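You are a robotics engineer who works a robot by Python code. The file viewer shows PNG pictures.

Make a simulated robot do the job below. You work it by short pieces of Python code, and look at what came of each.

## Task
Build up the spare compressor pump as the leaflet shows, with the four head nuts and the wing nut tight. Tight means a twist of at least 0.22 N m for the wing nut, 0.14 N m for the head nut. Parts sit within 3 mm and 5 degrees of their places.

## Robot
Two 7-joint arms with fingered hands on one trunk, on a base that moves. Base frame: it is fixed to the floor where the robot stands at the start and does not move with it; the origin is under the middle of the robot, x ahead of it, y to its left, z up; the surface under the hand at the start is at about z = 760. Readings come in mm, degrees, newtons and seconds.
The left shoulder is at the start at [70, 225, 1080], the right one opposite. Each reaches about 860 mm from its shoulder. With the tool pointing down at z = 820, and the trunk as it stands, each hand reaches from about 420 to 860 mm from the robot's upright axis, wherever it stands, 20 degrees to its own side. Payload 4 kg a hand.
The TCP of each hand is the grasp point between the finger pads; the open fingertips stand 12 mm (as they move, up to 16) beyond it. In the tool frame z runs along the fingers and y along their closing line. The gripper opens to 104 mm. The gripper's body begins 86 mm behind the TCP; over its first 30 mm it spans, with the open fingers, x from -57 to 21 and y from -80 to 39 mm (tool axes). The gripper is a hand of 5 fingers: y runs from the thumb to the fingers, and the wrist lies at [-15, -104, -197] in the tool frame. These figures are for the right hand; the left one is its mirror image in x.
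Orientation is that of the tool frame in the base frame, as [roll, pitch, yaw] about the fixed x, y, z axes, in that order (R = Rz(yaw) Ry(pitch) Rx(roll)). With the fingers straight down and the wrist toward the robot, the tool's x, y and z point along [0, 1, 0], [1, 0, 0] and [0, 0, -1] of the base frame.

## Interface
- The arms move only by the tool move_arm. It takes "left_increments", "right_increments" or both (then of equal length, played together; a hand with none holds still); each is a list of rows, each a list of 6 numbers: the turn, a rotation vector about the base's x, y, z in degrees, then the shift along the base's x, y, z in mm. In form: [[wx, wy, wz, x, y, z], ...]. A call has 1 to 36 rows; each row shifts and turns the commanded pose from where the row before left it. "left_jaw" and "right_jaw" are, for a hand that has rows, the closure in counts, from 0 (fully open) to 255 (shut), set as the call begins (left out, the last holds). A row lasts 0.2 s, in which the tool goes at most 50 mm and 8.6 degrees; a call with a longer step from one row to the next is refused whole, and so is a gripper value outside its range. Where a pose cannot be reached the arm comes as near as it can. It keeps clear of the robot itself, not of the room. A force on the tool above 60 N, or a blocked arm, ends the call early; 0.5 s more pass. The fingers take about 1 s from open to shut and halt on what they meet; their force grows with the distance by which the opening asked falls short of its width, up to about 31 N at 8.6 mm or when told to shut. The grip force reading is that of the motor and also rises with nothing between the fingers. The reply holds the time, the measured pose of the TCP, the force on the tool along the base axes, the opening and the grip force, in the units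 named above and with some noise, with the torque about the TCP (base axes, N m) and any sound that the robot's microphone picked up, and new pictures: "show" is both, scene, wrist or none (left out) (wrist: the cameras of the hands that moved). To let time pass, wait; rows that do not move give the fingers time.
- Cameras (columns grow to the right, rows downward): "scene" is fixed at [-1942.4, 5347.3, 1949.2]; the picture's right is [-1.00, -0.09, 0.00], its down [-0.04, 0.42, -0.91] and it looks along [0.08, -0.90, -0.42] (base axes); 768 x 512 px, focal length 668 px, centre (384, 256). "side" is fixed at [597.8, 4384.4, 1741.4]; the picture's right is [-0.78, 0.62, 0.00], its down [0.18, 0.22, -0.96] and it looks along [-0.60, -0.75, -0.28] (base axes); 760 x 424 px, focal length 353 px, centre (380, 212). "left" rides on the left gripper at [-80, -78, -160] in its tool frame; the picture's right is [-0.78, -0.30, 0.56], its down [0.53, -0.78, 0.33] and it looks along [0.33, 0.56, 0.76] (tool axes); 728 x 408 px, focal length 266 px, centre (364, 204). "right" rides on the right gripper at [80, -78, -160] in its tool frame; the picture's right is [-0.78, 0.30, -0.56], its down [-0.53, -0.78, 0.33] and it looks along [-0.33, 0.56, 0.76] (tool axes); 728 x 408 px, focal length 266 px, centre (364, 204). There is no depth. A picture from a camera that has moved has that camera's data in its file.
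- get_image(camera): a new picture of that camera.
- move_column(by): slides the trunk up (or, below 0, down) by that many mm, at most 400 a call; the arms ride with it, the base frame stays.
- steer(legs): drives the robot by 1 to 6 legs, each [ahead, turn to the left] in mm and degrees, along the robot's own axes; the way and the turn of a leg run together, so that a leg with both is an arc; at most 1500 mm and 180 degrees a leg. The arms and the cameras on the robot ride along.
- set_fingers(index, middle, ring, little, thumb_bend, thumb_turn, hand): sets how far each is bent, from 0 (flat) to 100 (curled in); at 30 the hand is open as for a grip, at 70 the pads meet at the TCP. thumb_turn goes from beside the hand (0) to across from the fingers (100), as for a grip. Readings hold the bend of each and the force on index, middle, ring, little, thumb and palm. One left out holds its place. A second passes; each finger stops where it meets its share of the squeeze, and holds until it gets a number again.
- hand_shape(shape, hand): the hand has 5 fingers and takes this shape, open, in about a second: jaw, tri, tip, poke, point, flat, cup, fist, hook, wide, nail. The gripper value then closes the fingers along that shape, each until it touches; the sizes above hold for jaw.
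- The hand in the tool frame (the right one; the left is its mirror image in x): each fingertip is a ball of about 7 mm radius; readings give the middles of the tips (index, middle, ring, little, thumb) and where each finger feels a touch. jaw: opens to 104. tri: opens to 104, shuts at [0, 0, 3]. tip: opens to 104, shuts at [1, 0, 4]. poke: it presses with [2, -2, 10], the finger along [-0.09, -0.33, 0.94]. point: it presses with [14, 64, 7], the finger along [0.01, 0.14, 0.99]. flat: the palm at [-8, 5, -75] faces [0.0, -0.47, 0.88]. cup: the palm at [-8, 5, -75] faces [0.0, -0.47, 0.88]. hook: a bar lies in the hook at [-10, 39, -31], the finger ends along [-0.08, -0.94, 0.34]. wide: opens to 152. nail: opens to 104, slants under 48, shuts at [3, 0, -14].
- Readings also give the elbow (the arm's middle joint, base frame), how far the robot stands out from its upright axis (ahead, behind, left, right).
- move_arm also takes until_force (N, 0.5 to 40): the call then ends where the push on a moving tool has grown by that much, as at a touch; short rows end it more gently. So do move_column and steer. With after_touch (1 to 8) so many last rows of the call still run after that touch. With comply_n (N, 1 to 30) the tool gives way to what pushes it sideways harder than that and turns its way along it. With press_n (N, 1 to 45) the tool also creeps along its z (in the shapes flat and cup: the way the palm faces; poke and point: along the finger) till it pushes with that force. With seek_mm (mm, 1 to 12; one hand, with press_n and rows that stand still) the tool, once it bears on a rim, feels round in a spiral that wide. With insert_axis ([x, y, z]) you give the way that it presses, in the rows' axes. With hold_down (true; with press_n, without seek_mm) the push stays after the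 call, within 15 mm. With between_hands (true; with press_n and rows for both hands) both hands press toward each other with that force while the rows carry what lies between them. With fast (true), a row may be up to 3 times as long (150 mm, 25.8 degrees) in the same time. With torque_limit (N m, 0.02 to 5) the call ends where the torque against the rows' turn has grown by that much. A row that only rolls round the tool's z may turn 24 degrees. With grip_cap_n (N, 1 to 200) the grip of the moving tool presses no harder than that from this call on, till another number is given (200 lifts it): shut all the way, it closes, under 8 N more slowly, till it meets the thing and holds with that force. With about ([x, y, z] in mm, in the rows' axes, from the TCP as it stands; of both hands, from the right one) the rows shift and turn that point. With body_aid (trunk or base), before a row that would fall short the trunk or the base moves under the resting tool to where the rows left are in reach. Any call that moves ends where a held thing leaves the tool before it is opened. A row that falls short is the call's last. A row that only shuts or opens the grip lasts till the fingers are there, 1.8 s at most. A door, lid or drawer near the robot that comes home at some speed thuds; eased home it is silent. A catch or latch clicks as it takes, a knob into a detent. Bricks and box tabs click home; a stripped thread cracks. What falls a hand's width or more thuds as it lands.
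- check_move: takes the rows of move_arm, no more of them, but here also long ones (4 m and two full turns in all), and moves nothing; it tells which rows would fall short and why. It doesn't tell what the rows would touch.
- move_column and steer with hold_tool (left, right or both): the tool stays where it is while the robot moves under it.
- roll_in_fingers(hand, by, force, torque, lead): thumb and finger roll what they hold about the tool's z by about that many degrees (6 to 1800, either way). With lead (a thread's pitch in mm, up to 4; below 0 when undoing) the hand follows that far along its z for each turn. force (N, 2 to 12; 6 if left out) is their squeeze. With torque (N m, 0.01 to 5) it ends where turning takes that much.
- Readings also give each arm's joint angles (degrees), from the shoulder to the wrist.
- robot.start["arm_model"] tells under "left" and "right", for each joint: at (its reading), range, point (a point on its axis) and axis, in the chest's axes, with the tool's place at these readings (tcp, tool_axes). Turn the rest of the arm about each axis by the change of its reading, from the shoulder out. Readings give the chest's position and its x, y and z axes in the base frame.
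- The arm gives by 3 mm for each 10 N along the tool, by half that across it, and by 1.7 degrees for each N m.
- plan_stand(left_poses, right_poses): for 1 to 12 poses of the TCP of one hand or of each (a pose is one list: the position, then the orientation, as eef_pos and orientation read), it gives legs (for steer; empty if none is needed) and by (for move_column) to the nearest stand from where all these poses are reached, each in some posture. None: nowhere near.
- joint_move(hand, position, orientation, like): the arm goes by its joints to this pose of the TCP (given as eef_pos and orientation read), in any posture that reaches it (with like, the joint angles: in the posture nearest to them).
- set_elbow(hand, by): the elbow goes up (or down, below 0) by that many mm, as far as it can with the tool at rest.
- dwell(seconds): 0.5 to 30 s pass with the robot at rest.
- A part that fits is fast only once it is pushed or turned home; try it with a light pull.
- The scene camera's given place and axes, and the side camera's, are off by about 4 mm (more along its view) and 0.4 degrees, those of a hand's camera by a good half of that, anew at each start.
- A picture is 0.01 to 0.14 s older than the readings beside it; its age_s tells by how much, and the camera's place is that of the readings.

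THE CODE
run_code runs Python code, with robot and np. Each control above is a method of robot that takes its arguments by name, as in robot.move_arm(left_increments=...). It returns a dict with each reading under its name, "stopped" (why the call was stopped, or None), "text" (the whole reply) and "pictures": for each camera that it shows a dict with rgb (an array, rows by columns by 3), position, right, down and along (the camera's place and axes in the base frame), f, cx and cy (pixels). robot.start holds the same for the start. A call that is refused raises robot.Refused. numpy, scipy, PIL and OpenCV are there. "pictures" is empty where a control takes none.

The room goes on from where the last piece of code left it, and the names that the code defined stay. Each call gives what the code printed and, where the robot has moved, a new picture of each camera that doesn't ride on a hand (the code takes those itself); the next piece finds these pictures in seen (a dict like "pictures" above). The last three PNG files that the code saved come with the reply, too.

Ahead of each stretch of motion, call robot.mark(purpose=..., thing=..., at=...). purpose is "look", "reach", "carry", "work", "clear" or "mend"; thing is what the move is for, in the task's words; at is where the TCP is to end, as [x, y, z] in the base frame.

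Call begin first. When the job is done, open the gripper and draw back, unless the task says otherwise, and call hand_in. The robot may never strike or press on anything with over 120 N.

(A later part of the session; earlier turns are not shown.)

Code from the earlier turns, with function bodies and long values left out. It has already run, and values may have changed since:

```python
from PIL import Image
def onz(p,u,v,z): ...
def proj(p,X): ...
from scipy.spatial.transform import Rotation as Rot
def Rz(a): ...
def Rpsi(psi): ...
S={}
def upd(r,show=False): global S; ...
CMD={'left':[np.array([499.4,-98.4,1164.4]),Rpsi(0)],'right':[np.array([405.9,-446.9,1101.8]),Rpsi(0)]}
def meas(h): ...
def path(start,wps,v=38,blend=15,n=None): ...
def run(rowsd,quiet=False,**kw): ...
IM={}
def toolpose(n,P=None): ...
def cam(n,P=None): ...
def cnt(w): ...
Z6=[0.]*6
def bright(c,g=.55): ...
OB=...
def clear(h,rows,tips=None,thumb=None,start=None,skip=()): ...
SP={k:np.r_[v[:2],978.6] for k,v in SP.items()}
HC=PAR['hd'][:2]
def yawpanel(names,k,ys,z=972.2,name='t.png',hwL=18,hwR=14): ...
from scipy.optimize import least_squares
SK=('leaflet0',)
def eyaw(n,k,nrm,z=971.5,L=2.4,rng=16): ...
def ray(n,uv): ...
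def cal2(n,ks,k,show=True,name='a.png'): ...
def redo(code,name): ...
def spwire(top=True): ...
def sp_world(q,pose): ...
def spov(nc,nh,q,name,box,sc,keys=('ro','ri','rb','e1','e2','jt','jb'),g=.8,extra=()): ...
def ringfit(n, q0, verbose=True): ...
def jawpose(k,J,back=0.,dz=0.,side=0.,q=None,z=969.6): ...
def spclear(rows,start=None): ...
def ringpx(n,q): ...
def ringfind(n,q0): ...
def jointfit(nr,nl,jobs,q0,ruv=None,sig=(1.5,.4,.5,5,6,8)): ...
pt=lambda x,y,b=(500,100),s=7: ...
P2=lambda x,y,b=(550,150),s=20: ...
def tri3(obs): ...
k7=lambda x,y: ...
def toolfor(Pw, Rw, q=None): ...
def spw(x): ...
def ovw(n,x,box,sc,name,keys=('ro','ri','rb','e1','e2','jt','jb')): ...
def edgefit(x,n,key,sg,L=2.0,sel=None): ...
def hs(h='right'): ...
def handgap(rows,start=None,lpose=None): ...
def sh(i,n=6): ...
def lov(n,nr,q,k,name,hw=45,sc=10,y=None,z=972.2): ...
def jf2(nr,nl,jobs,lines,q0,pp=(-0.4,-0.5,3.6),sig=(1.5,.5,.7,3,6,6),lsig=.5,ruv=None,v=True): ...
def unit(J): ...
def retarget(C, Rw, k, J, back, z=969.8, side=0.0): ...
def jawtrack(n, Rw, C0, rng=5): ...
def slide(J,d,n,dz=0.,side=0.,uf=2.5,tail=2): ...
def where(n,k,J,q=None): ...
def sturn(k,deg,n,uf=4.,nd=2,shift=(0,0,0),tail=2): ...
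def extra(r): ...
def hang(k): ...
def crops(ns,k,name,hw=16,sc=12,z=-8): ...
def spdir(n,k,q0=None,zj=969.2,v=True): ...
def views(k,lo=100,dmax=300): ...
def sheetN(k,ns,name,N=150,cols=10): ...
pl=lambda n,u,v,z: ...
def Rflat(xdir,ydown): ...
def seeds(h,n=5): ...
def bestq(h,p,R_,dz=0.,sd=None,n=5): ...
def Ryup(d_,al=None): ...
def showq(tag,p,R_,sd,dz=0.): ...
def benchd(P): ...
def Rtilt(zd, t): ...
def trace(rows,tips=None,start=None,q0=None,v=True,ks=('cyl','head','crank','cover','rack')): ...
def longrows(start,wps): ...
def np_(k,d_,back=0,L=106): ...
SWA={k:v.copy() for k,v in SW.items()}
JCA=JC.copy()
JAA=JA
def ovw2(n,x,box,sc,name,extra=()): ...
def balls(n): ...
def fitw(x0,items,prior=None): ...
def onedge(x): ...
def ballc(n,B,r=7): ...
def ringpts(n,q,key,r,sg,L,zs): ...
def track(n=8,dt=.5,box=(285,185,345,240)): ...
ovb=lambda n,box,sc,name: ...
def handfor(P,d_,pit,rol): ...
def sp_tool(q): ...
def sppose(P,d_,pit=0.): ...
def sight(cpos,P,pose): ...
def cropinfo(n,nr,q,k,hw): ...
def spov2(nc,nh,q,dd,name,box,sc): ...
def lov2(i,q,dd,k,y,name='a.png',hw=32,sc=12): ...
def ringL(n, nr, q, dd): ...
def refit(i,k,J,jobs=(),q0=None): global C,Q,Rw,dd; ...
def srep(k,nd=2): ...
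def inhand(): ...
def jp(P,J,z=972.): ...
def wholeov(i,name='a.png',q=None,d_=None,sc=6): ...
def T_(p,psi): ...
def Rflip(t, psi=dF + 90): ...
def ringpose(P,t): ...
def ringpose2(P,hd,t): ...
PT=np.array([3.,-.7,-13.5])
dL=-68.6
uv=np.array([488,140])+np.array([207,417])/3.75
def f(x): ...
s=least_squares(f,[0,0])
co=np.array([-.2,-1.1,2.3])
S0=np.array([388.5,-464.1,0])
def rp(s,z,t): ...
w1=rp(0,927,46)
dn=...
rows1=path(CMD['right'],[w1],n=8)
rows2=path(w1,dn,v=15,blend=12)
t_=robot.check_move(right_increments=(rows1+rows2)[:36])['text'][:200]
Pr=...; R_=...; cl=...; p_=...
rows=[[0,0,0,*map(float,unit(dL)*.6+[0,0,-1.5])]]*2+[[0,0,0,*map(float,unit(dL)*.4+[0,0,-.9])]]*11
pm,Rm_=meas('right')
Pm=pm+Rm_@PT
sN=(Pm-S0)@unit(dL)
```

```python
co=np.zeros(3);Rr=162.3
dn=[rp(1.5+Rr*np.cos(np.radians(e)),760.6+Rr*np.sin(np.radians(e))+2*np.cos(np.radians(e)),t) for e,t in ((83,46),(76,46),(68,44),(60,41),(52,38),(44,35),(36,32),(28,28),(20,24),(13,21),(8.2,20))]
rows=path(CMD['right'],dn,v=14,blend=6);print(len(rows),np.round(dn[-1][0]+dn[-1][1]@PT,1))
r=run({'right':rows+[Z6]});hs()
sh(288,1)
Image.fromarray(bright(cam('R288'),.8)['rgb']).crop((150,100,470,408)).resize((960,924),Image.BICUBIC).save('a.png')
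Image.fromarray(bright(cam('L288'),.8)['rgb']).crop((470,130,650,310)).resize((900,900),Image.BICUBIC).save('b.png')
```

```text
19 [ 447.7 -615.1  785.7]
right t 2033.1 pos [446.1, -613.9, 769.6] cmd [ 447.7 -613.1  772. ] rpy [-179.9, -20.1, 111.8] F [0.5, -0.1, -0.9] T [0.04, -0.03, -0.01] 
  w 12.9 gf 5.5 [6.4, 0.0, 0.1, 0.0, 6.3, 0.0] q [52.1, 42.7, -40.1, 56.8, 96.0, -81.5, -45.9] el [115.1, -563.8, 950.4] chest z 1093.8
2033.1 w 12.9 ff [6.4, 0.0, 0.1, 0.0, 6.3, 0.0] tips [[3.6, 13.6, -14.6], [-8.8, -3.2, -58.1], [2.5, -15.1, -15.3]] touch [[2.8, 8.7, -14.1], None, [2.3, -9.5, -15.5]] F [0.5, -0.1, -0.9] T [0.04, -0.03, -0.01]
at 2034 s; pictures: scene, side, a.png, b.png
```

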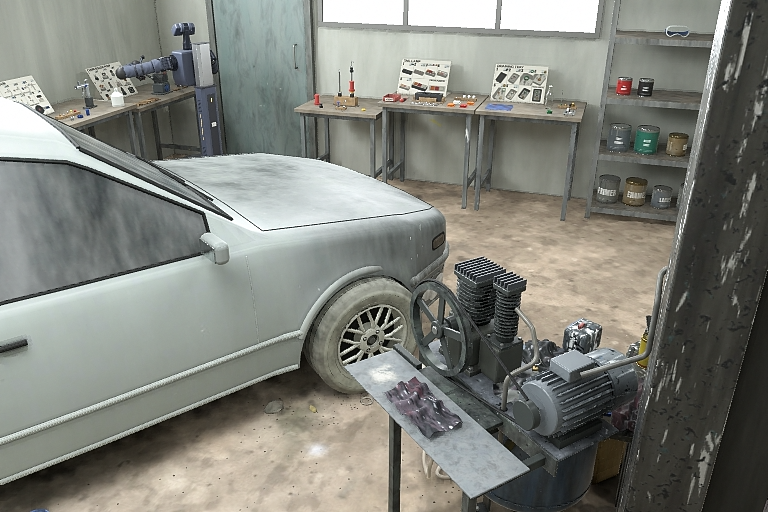

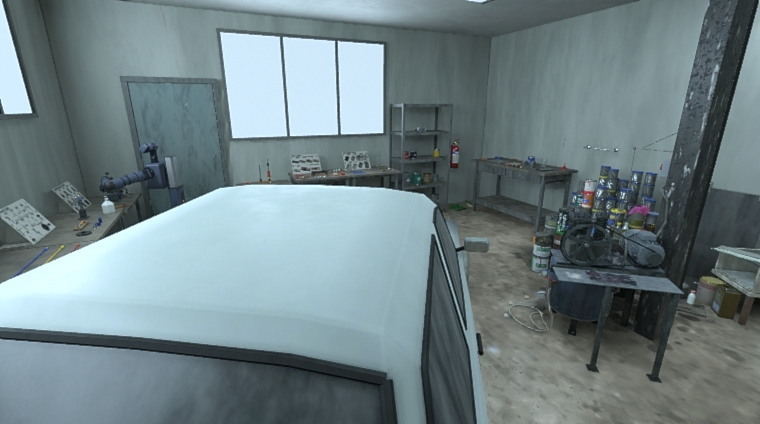

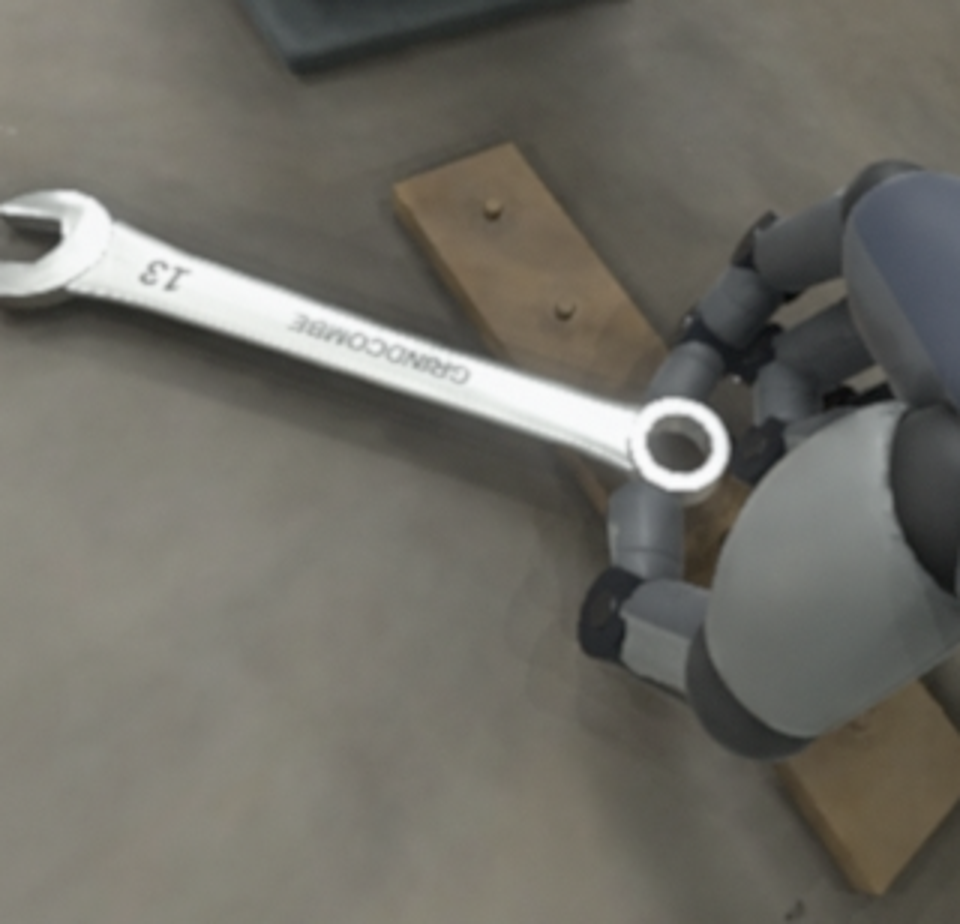

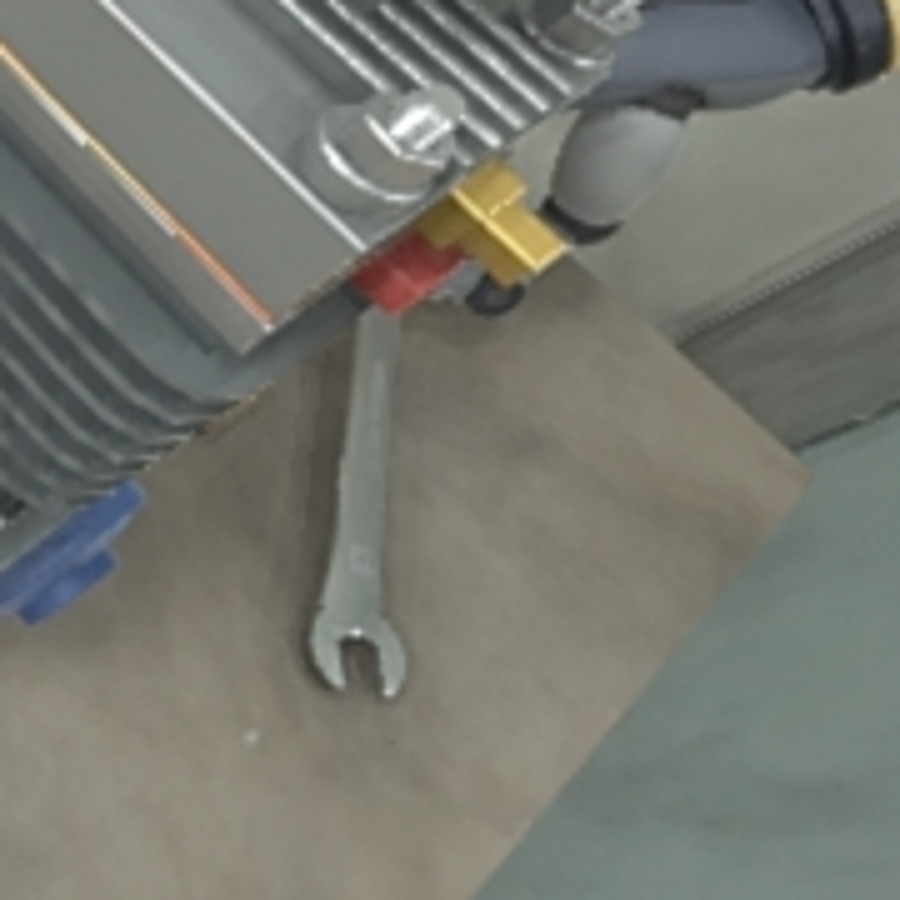

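```python
SW={k:v.copy() for k,v in SWA.items()};JC=JCA.copy();JA=JAA
cr=cam('R288');cl=cam('L288');k3=lambda x,y:(150+x/3,100+y/3)
UV=lambda P:np.round([P@unit(-13.6),P@unit(76.4)],1)
for nm,xy,z in (('peg1',(492,205),775),('peg2',(564,308),775),('peg5',(862,718),775),('corner a',(394,186),771),('corner b',(511,143),771),('end a',(876,893),771)):
    P=onz(cr,*k3(*xy),z);print(nm,np.round(P,1),UV(P))
x0=np.array([449.,-619,787,111.4,-8.5,0])
def f(x):
    o,Rw_=spw(x)
    return np.r_[(proj(cr,o+Rw_@[0,0,4.5])-k3(680,443))/.4,(proj(cr,o+Rw_@SW['jt'][2])-k3(62,232))/1.,(proj(cl,o+Rw_@SW['jt'][2])-(np.array([470,130])+np.array([356,640])/5))/1.,((o+Rw_@SW['jb'][4])[2]-760.4)/.5,x[5]/5,
      (np.linalg.norm(proj(cr,o+Rw_@[0,10.5,4.5])-proj(cr,o+Rw_@[0,-10.5,4.5]))-np.linalg.norm(np.array(k3(690,396))-k3(668,491)))/.5]
s=least_squares(f,x0);print(np.round(s.x,1),np.round(s.fun,1),UV(s.x[:3]))
p_,R_=toolpose('R288');print('ring in tool',np.round(R_.T@(s.x[:3]-p_),1))
ovw2('R288',s.x,(130,100,470,408),3,'a.png')
```

```text
peg1 [ 471.5 -542.9  775. ] [ 585.9 -416.8]
peg2 [ 462.8 -576.3  775. ] [ 585.4 -451.3]
peg5 [ 436.9 -684.7  775. ] [ 585.6 -562.8]
corner a [ 458.7 -520.8  771. ] [ 568.3 -398.4]
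corner b [ 493.3 -529.1  771. ] [ 603.9 -398.2]
end a [ 414.1 -704.1  771. ] [ 568.1 -587. ]
[ 442.3 -620.4  798.2  110.2  -12.3    0.5] [-0.9 -0.3  1.   1.7 -0.1 -2.6  1.1  0.1 -0.1] [ 575.7 -499. ]
ring in tool [  5.8  -6.2 -28.1]
at 2034 s; pictures: a.png
```

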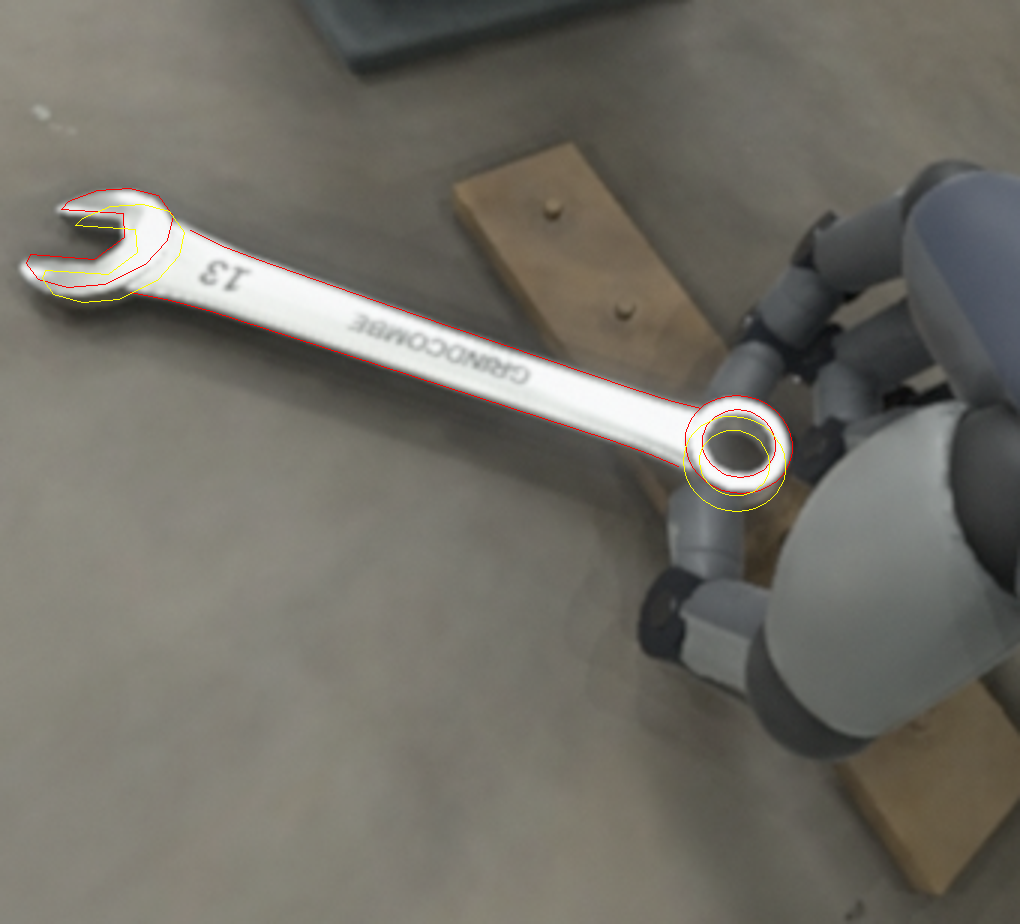

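```python
d_=ray(cr,*k3(680,443));o_=cr['position'];t_=((p_-o_)@R_[:,1]-0.8)/(d_@R_[:,1]);Pt=o_+d_*t_;Pc=Pt-[0,0,4.5];print('ring',np.round(Pc,1),UV(Pc),'in tool',np.round(R_.T@(Pc-p_),1))
e=unit(-13.6)*(578.5-UV(Pc)[0])+unit(76.4)*(-504.5-UV(Pc)[1]);print(np.round(e,1))
if np.linalg.norm(e)<16:
    rows=[[0,0,0,*map(float,e*a+[0,0,z])] for a,z in ((.25,0),(.4,-.3),(.25,-.7),(.1,-1))]+[[0,0,0,0,0,-1.]]*6
    r=run({'right':rows},until_force=1.8);hs()
    pm,Rm_=meas('right');print('pinch',np.round(pm+Rm_@PT,1))
```

```text
ring [ 447.7 -619.5  787.2] [ 580.8 -496.9] in tool [  0.9  -0.8 -18.3]
[-4.  -6.8 -0. ]
STOPPED: stopped in row 10 (right hand): the force on the tool changed by as much as was asked; the commanded pose now lies on the row's line, as far along as the tool got
right t 2038.8 pos [442.5, -620.0, 764.8] cmd [ 442.5 -620.   764.8] rpy [-179.9, -20.1, 111.8] F [-0.7, -0.5, 0.7] T [0.01, 0.0, -0.02] 
  w 13.5 gf 5.6 [6.6, 0.0, 0.0, 0.0, 7.2, 0.1] q [52.2, 42.4, -39.9, 54.6, 96.0, -81.7, -47.9] el [118.8, -563.4, 951.5] chest z 1093.8
2038.8 w 13.5 ff [6.6, 0.0, 0.0, 0.0, 7.2, 0.1] tips [[3.6, 13.6, -14.6], [-8.8, -3.2, -58.1], [2.3, -16.0, -16.0]] touch [[2.9, 8.7, -14.5], None, [2.9, -10.8, -14.3]] F [-0.7, -0.5, 0.7] T [0.01, 0.0, -0.02] 
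pinch [ 442.5 -621.9  778.5]
at 2039 s; pictures: scene, side
```

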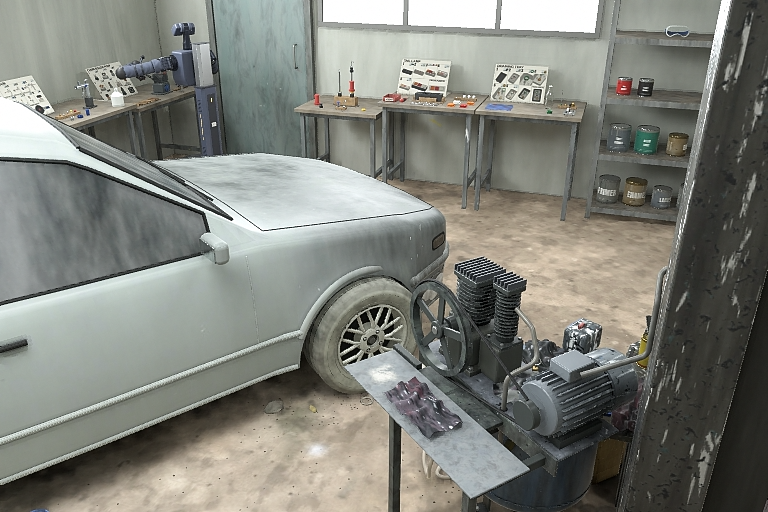

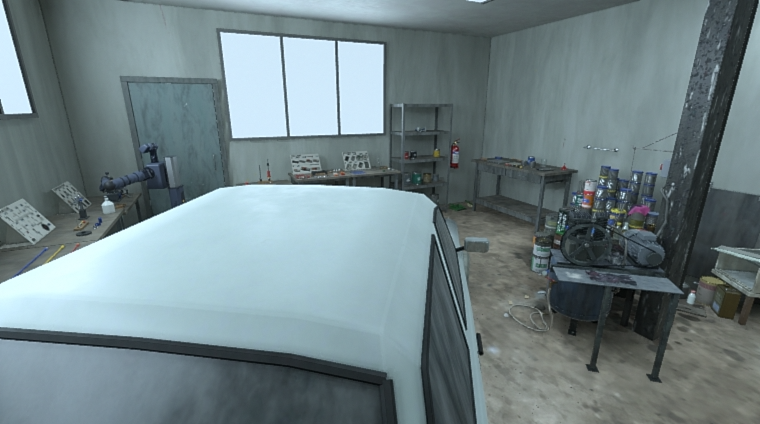

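```python
robot.mark(purpose='reach',thing='spanner',at=[417.,-553.,773.])
run({'right':[[0,0,0,0,0,.5]]+[Z6]*3},right_jaw=cnt(37),grip_cap_n=200,quiet=True);hs();print('heard' in S['text'] and S['text'][S['text'].find('heard'):][:40])
p0,R0=CMD['right'];hv=[np.array([417.,-552.5,794.]),Rpsi(20)]
rows=path(CMD['right'],[[p0+[0,0,24],R0],hv],v=24,blend=12)
run({'right':rows});upd(robot.hand_shape(shape='tri',hand='right'))
sh(289,6)
xs=np.array([443.7,-626,776.,110.,-4.7,0])
ovw2('R289',xs,(200,130,520,408),4,'a.png');ovw2('L289',xs,(500,170,600,290),8,'b.png')
```

```text
2041.2 w 37.3 ff [0.1, 0.0, 0.1, 0.1, 0.1, 0.0] tips [[2.2, 25.9, -13.5], [-8.9, -3.8, -49.0], [1.1, -27.4, -14.3]] touch None F [-0.07, -0.12, -0.05] T [0.0, -0.02, -0.03] 
False
right t 2043.5 pos [416.9, -550.7, 792.9] cmd [ 417.  -552.5  794. ] rpy [179.8, -0.1, 109.6] F [0.8, -0.4, 0.1] T [0.01, -0.02, 0.0] 
  w 37.3 gf 0.1 [0.0, 0.0, 0.1, 0.0, 0.0, 0.1] q [38.0, 58.1, -38.7, 100.2, 80.3, -63.1, -23.3] el [15.0, -575.9, 956.7] chest z 1093.8
at 2049 s; pictures: scene, side, a.png, b.png
```

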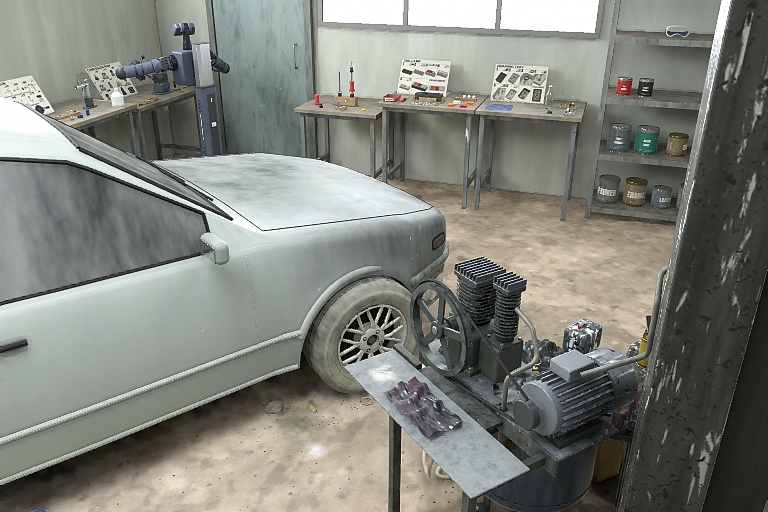

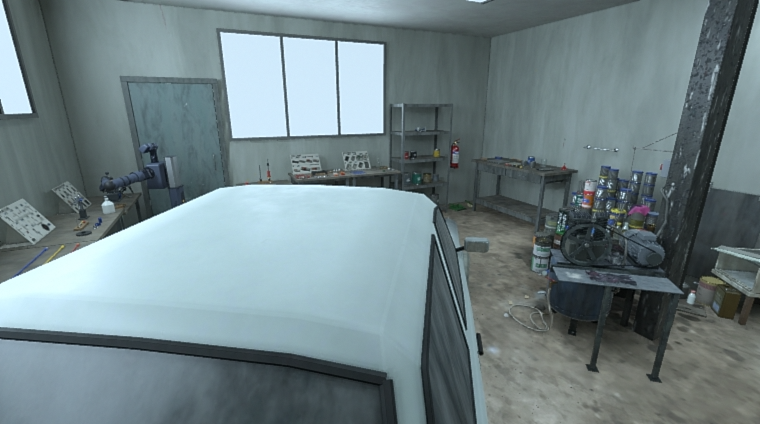

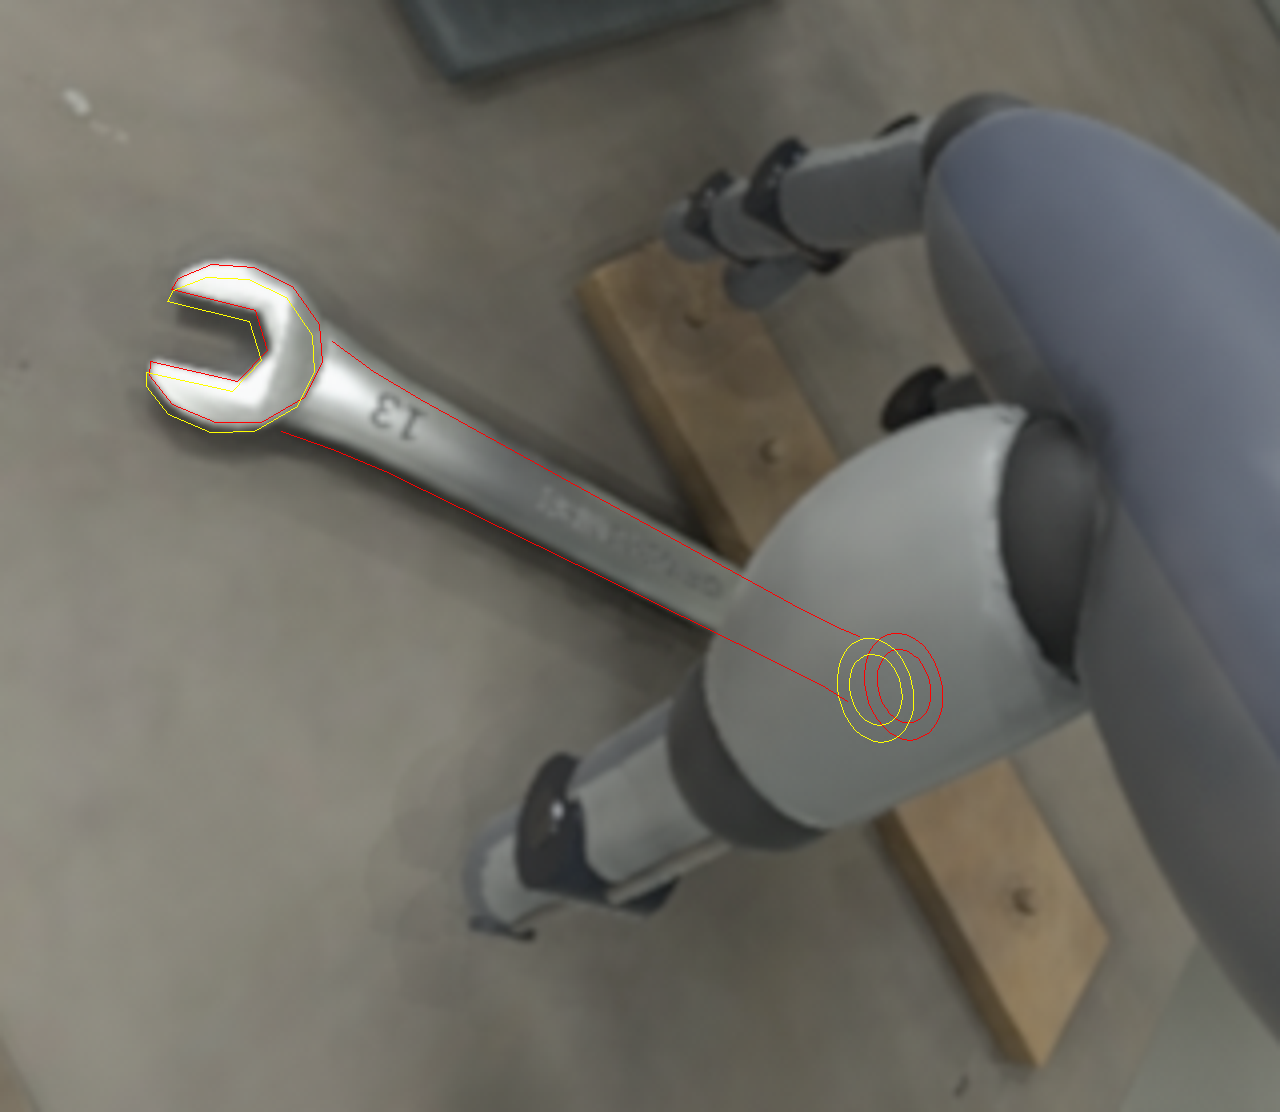

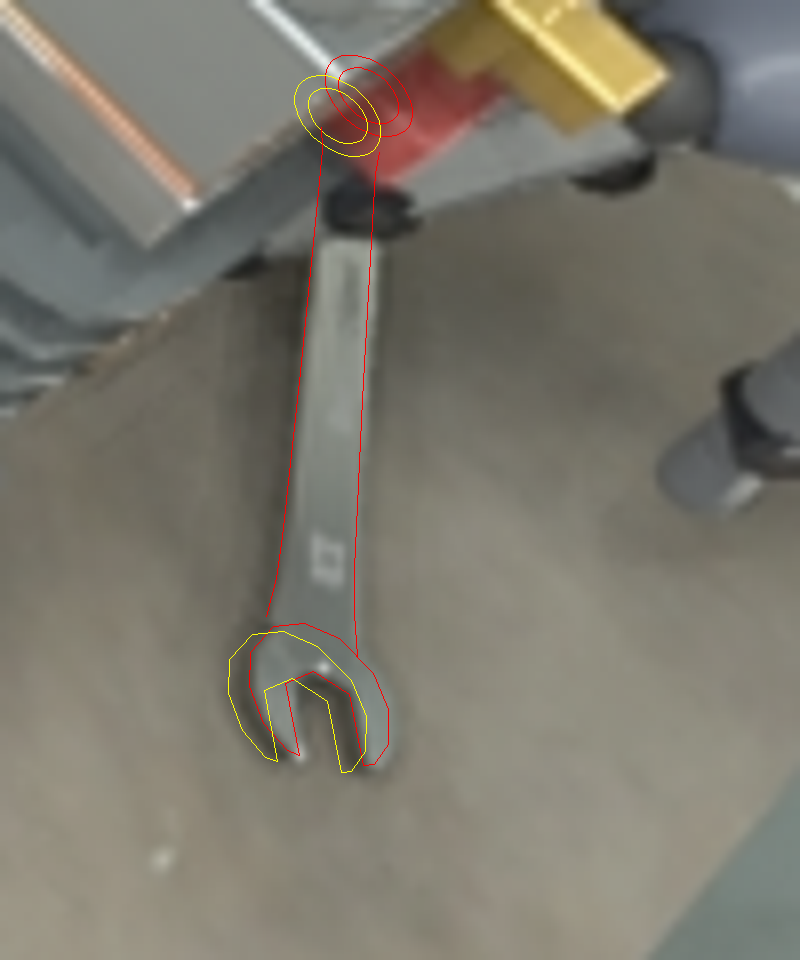

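```python
R0S=np.diag([1.,-1,-1]);PIN=np.array([79.5,0,0]);Q=np.array([0.,-.6,3.,1.5,0,0]);dd=np.zeros(3)
xs=np.array([444.3,-625.8,776.,110.1,-4.7,0])
o,Rw=spw(xs);tg=toolfor(o+Rw@PIN,Rw);print(np.round(tg[0],1),np.round(Rot.from_matrix(tg[1]).as_euler('xyz',degrees=True),1))
tipsT=[[9,11,4],[-9,11,4],[-25.3,-5.4,-65],[-35.7,-6,-70],[0,-13,3]]
for k,J in (('FR',154),('FR',94),('NR',126),('NR',66)):
    pre=jawpose(k,J,back=22,z=971);on=jawpose(k,J,z=971);on2=jawpose(k,J-18,z=971)
    print(k,J,np.round(pre[0]),np.round(on[0]));r2=path(pre,[on,on2],v=10,blend=1);clear('right',r2,tips=tipsT,start=pre,skip=SK);spclear(r2,start=pre)
    for P_ in (pre,on2):
        q_,e,mg,el=bestq('right',P_[0],P_[1],sd=[S['right_joint angles']]);print('   ',np.round(q_),'mg %.0f'%mg)
vv=views('FR',lo=200,dmax=330);print(vv)
```

```text
[ 417.5 -551.   772.5] [178.5   4.7 110.1]
FR 154 [ 643. -505.  974.] [ 624. -496.  974.]
right {'studs': (51, 12, [9, 11, 4]), 'cyl': (47, 14, [9, 11, 4]), 'head': (40, 14, [9, 11, 4]), 'cover': (69, 8, [2, -19, -41])}
spanner {'studs': (2, 9), 'cyl': (38, 0), 'head': (2, 0), 'filter': (13, 3), 'cstud': (32, 6), 'disc': (9, 3), 'cover': (24, 13)}
    [ 92.  12. -66.  26. 103. -85. -64.] mg 24
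    [ 87.  31. -68.  62.  97. -73. -31.] mg 42
FR 94 [ 558. -541.  974.] [ 556. -519.  974.]
right {'studs': (50, 11, [9, 11, 4]), 'cyl': (50, 14, [0, -13, 3]), 'head': (42, 3, [9, 11, 4]), 'filter': (48, 14, [3, -20, -52]), 'cstud': (69, 13, [4, -22, -63]), 'disc': (53, 14, [2, -19, -41]), 'cover': (45, 14, [3, -20, -52])}
spanner {'studs': (1, 6), 'cyl': (38, 0), 'head': (2, 0), 'filter': (13, 13), 'cstud': (31, 6), 'disc': (9, 14), 'cover': (24, 14)}
    [ 91.  45. -78.  89.  73. -68.  28.] mg 47
    [ 98.  45. -88. 100.  65. -75.  58.] mg 40
NR 126 [ 544. -518.  974.] [ 531. -500.  974.]
right {'studs': (28, 3, [9, 28, -16]), 'cyl': (40, 3, [9, 11, 4]), 'head': (25, 3, [9, 20, -6]), 'filter': (35, 3, [9, 45, -36]), 'cstud': (58, 3, [9, 45, -36]), 'disc': (37, 3, [9, 28, -16]), 'cover': (33, 3, [9, 45, -36])}
spanner {'studs': (2, 11), 'cyl': (38, 0), 'head': (2, 0), 'filter': (12, 8), 'cstud': (29, 2), 'disc': (8, 12), 'cover': (23, 1)}
    [ 86.  45. -70.  83.  93. -69. -13.] mg 46
    [ 89.  52. -75. 100.  81. -67.  17.] mg 44
NR 66 [ 452. -509.  974.] [ 461. -489.  974.]
right {'studs': (50, 11, [9, 11, 4]), 'cyl': (46, 11, [9, 11, 4]), 'head': (39, 8, [9, 11, 4]), 'disc': (69, 3, [9, 20, -6]), 'cover': (69, 14, [2, -19, -41])}
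spanner {'studs': (1, 5), 'cyl': (38, 0), 'head': (2, 0), 'filter': (13, 11), 'cstud': (31, 9), 'disc': (8, 3), 'cover': (23, 3)}
    [105.  55. -94. 117.  65. -82.  74.] mg 27
    [ 117.   44. -108.  119.   70.  -90.  102.] mg 25
['L200', 'R200', 'L201', 'R201', 'L202', 'R202', 'L203', 'R203', 'L204', 'R204', 'L205', 'R205', 'L206', 'L207', 'L208', 'L209', 'R209', 'L210', 'R210', 'L211', 'L212', 'L213', 'R213', 'L214', 'L216', 'L217', 'L219', 'L221', 'L223', 'R223', 'R224', 'L225', 'L226', 'L227', 'L228', 'L230', 'L231', 'L232', 'L233', 'R233', 'L234', 'R234', 'L235', 'R235', 'L236', 'R236', 'L237', 'R237', 'L238', 'R238', 'L239', 'R239', 'L240', 'R240', 'L241', 'R241', 'L242', 'R242', 'L243', 'R243', 'L244', 'R244', 'L245', 'R245', 'L246', 'R246', 'L247', 'L248', 'L249', 'L250', 'L251', 'L252', 'L253', 'L254', 'L255', 'L256', 'L257', 'L258', 'L259', 'L260', 'L261', 'L262', 'L263', 'L264', 'L265', 'L266', 'R266', 'L267', 'R267', 'L268', 'R268', 'L269', 'R269', 'L270', 'R270', 'L271', 'R271', 'L272', 'R272', 'L273', 'R273', 'L274', 'R274', 'L275', 'R275', 'L276', 'R276', 'L277', 'R277', 'L278', 'R278', 'L279', 'R279', 'L280', 'R280', 'L281', 'R281', 'L282', 'R282', 'L283', 'L284', 'L285', 'L286', 'R286', 'L287', 'R287', 'L288', 'L289']
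at 2049 s; pictures: none, as the robot has not moved
```

```python
pL,RL=CMD['left'];print(np.round(pL),np.round(Rot.from_matrix(RL).as_euler('xyz',degrees=True)))
camoff=RL.T@(cam('L289')['position']-pL)
for a in (-24,-30):
    c0=np.r_[HC,0];pn=c0+Rz(a)@(pL-c0);Rn_=Rz(a)@RL;rowsL=path(CMD['left'],[[pn,Rn_]],v=30);cp=pn+Rn_@camoff
    print(a,np.round(pn),'cam',np.round(cp));clear('left',rowsL,skip=SK);print(robot.check_move(left_increments=rowsL)['text'][:120].split('\n')[0])
    for P in (SP['FR']-[0,0,7],SP['FR']-[0,0,7]-unit(94)*22):
        d=(cp-P)[:2];d/=np.linalg.norm(d);e=HC-P[:2];print('   LOS to axis %.1f'%abs(d[0]*e[1]-d[1]*e[0]),'dist %.0f'%np.linalg.norm(cp-P))
    pre=jawpose('FR',94,back=22,z=971);handgap([Z6],pre,[pn,Rn_])
```

```text
[ 575. -232.  915.] [-168.   45.   66.]
-24 [ 645. -260.  915.] cam [ 661. -186. 1095.]
left {}
every row is in reach
   LOS to axis 36.7 dist 306
   LOS to axis 43.9 dist 324
hands (236, 0, [0.0, 59.0, 2.0], [8.0, 56.0, 3.0])
-30 [ 660. -271.  915.] cam [ 684. -200. 1095.]
left {}
every row is in reach
   LOS to axis 39.2 dist 302
   LOS to axis 48.2 dist 320
hands (226, 0, [0.0, 59.0, 2.0], [8.0, 56.0, 3.0])
at 2051 s; pictures: scene, side
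```

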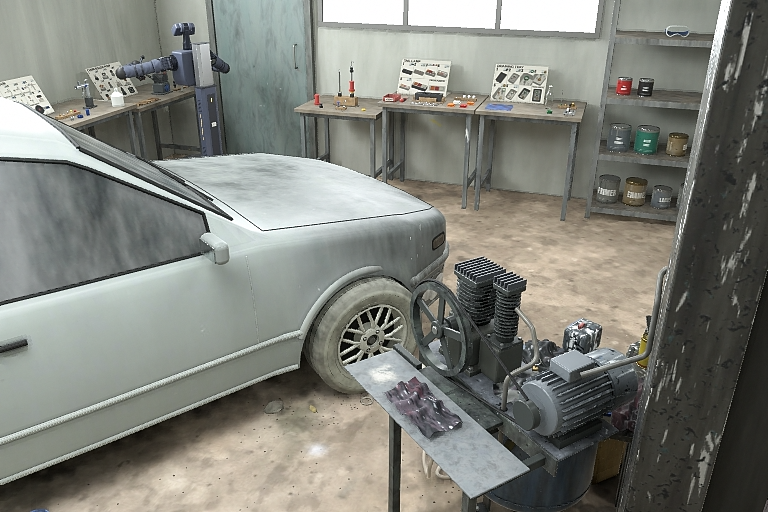

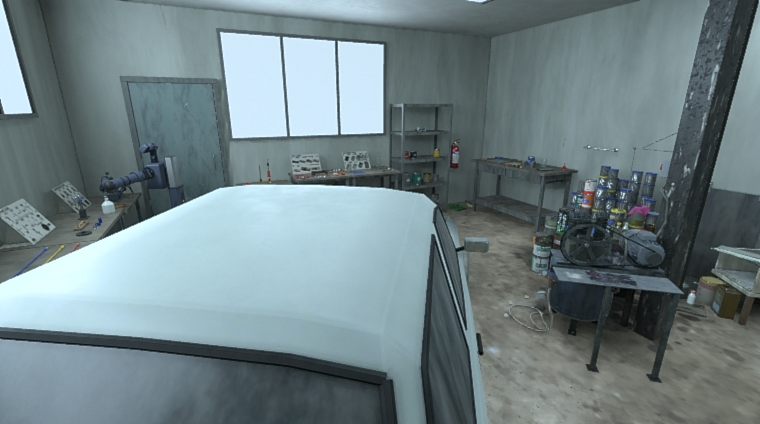

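```python
a=-29;c0=np.r_[HC,0];LP2=[c0+Rz(a)@(pL-c0),Rz(a)@RL]
W=LP2[0]+LP2[1]@[15,-104,-197];print('left wrist',np.round(W),'to leaflet',OB['leaflet'](W[None]))
cof=CMD['right'][0]-toolpose('R289')[0];print(np.round(cof,1))
tgc=[np.r_[tg[0][:2]+cof[:2],776.],tg[1]]
rows=path(CMD['right'],[[np.r_[tgc[0][:2],793],tg[1]]],n=4)+[[0,0,0,0,0,z] for z in (-3,-5,-4.5,-3,-1.5)]
rowsL=path(CMD['left'],[LP2],n=len(rows))
robot.mark(purpose='reach',thing='spanner',at=[float(v) for v in tg[0]])
run({'right':rows+[Z6],'left':rowsL+[Z6]},right_jaw=cnt(21),grip_cap_n=200);hs()
for i in range(6):
    if max(S['right_finger forces'][:5])>.35 or S['right_eef_pos'][2]<771.8: break
    run({'right':[[0,0,0,0,0,-.8],Z6]},quiet=True);print(S['right_eef_pos'],end=' ');hs()
sh(290,6);B=balls('R290');print(np.round(B,1),'s,v',np.round([[(b-xs[:3])@unit(xs[3]),(b-xs[:3])@unit(xs[3]+90)] for b in B],1))
ovw2('R290',xs,(200,130,420,320),5,'a.png',ballc('R290',B))
Image.fromarray(bright(cam('L290'),.8)['rgb']).resize((1456,816),Image.BICUBIC).save('b.png')
```

```text
left wrist [ 750. -123. 1056.] to leaflet [192.9]
[-0.1 -0.5  1.3]
right t 2054.1 pos [418.4, -550.7, 775.8] cmd [ 417.4 -551.5  776. ] rpy [178.3, 4.6, 110.0] F [0.3, -1.1, 0.2] T [0.0, 0.01, 0.01] 
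  w 21.2 gf 0.1 [0.0, 0.0, 0.1, 0.0, 0.0, 0.0] q [34.4, 58.8, -39.1, 102.6, 75.3, -57.3, -23.6] el [5.3, -571.4, 953.2] chest z 1093.8
left t 2054.1 pos [659.5, -271.3, 914.1] cmd [ 657.8 -269.4  915. ] rpy [-167.7, 45.0, 37.6] F [0.0, -1.3, 0.7] T [0.01, -0.04, 0.0] 
  w 97.5 gf 0.0 [0.0, 0.1, 0.0, 0.1, 0.1, 0.1] q [74.1, 36.7, -68.8, 72.0, -66.8, 63.9, -167.3] el [589.3, 137.3, 1022.5] chest z 1093.8
2054.1 w 21.2 ff [0.0, 0.0, 0.1, 0.0, 0.0, 0.0] tips [[9.2, 16.8, 3.9], [-8.8, 18.4, 4.4], [0.6, -18.9, 2.9]] touch None F [0.3, -1.1, 0.2] T [0.0, 0.01, 0.01] 
[418.4, -551.3, 774.3] 2054.8 w 21.0 ff [0.0, 0.1, 0.0, 0.0, 0.0, 0.0] tips [[9.2, 16.8, 3.9], [-8.8, 18.4, 4.4], [-0.4, -17.6, 3.0]] touch None F [-0.2, 0.9, -0.1] T [-0.01, -0.03, 0.01] 
[418.0, -550.4, 773.1] 2055.6 w 21.0 ff [0.1, 0.0, 0.1, 0.0, 0.0, 0.1] tips [[9.2, 16.8, 3.9], [-8.8, 18.4, 4.4], [-0.4, -17.6, 3.0]] touch None F [-0.1, 0.8, 0.6] T [-0.02, 0.0, 0.0] 
[418.5, -550.4, 773.7] 2056.5 w 21.0 ff [0.1, 0.0, 0.1, 0.1, 1.8, 0.0] tips [[9.2, 16.8, 3.9], [-8.8, 18.4, 4.4], [-0.4, -17.6, 3.0]] touch [None, None, [2.4, -21.6, 12.2]] F [0.2, -0.5, 1.1] T [0.01, 0.06, 0.01] 
[[ 431.8 -537.4  768.7]
 [ 439.5 -553.8  769.7]
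 [ 402.8 -558.2  769.4]] s,v [[ 87.3 -18.6]
 [ 69.3 -20.2]
 [ 77.7  15.8]]
at 2061 s; pictures: scene, side, a.png, b.png
```

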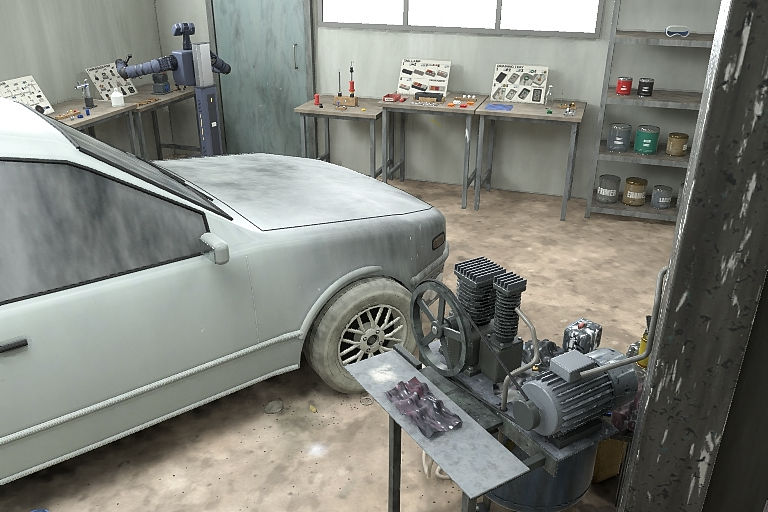

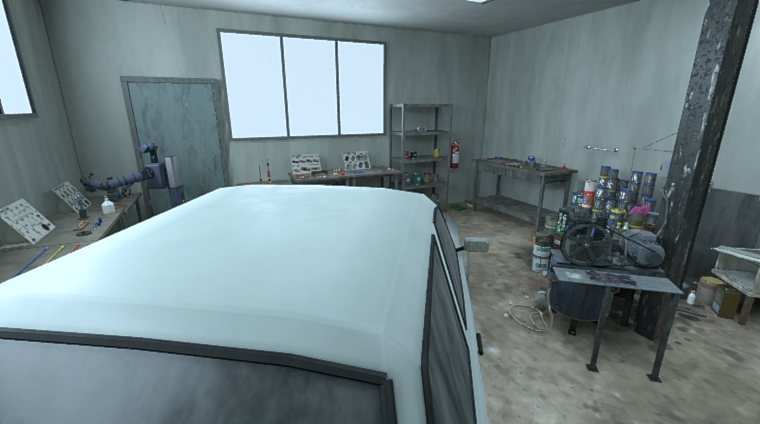

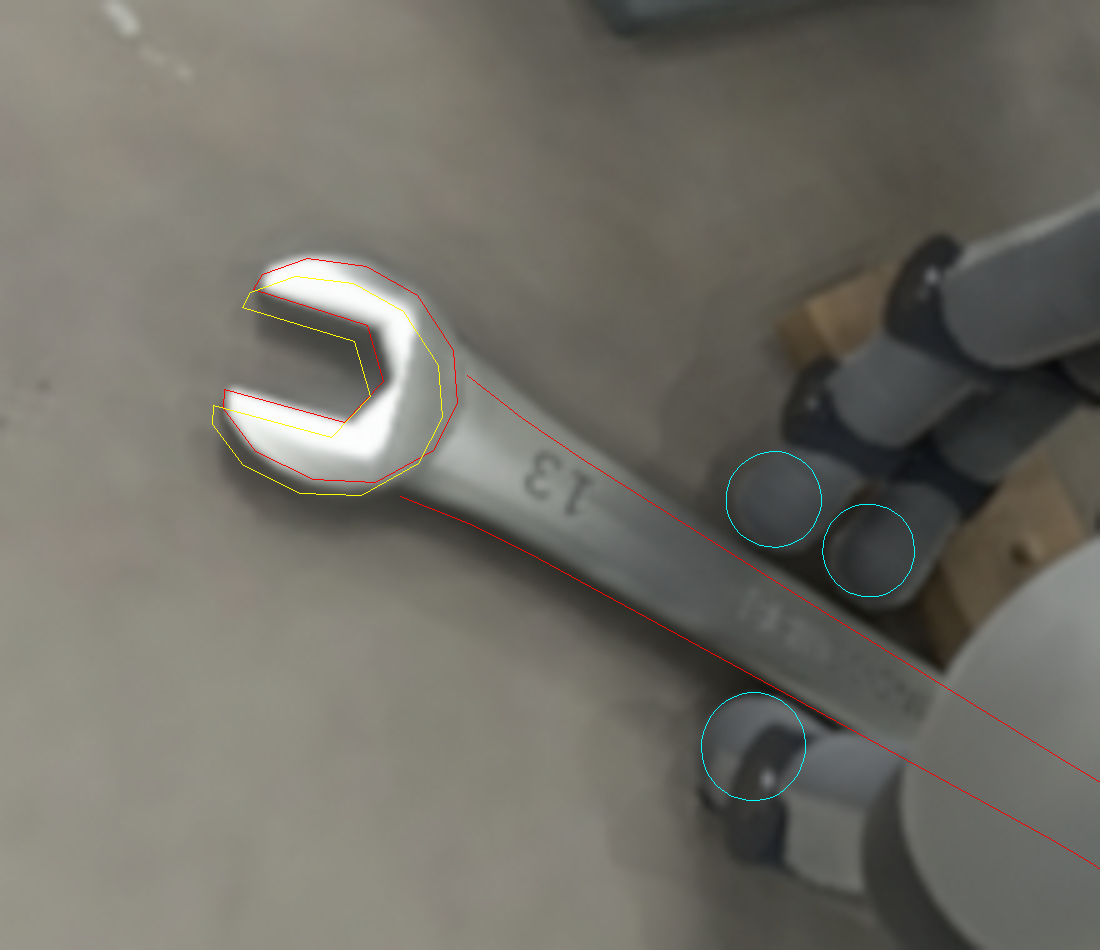

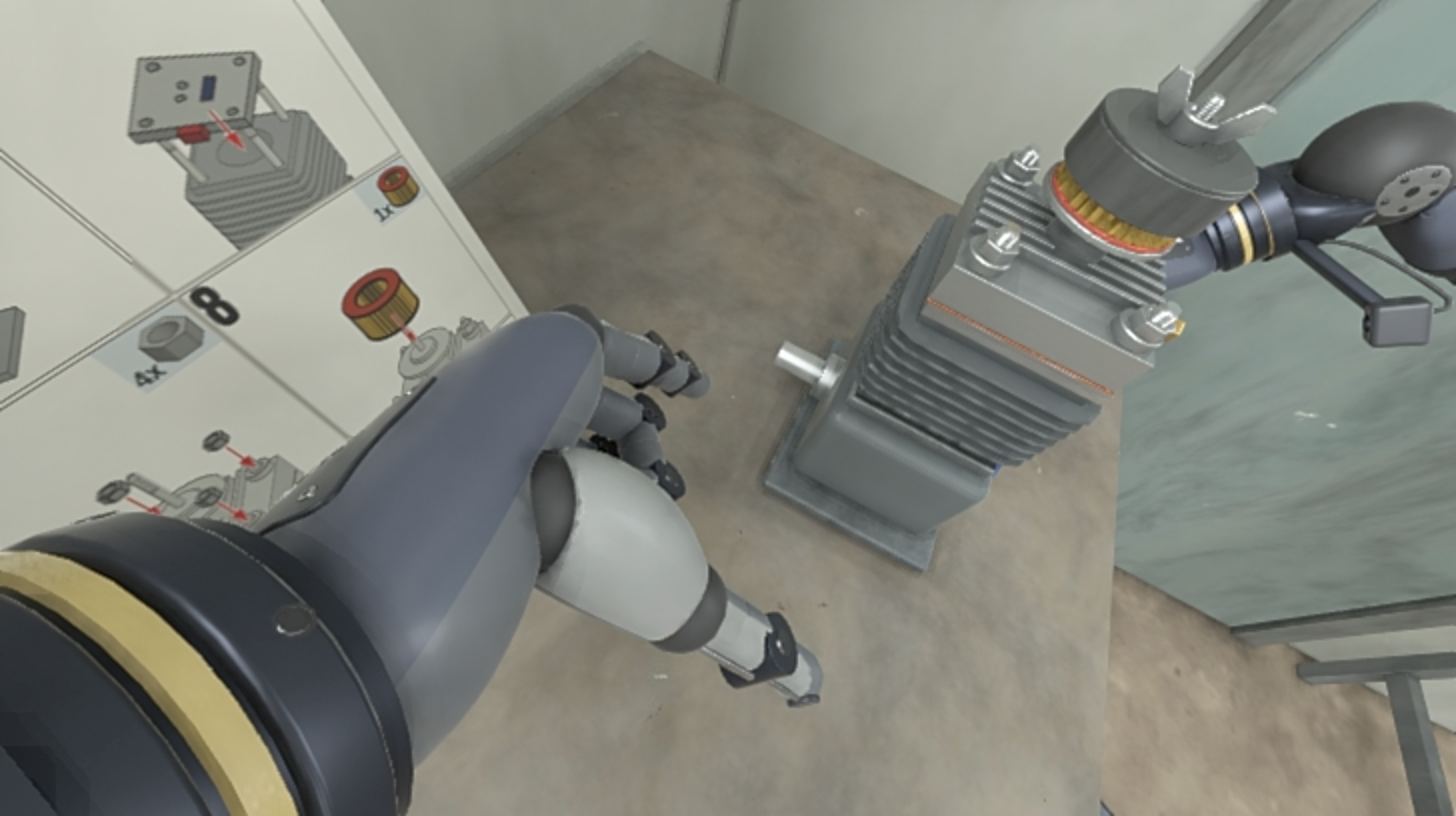

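```python
cal2('L290',('NL','FL','FR'),'FR',show=True,name='a.png');DL=IM['L290']['d'].copy()
yawpanel(['L290'],'FR',[-2,4,10],name='b.png')
for a0 in (64,4,124):
    try: print(a0,np.round(eyaw('L290','FR',a0),2))
    except Exception as e: print(e)
print('FL',np.round(eyaw('L290','FL',55),2),'NL',np.round(eyaw('L290','NL',66),2))
```

```text
NL [ 9.7 -2.   0.8] FL [ 6.4 -2.2  0.4] FR [ 1.9 -1.6  0.8] res [-0.1 -0.2  0.3  0.2 -0.  -0.1]
L290 stud top in tool [-171.   101.9   61.5] cam corr [-1.1 -1.4  0.7 -0.   0.   0. ]
64 [62.6  5.4  0.1]
4 [-4.5  4.9  0.1]
124 [116.1   5.3   0.1]
FL [56.   5.5  0. ] NL [66.2  5.4  0.1]
at 2061 s; pictures: a.png, b.png
```

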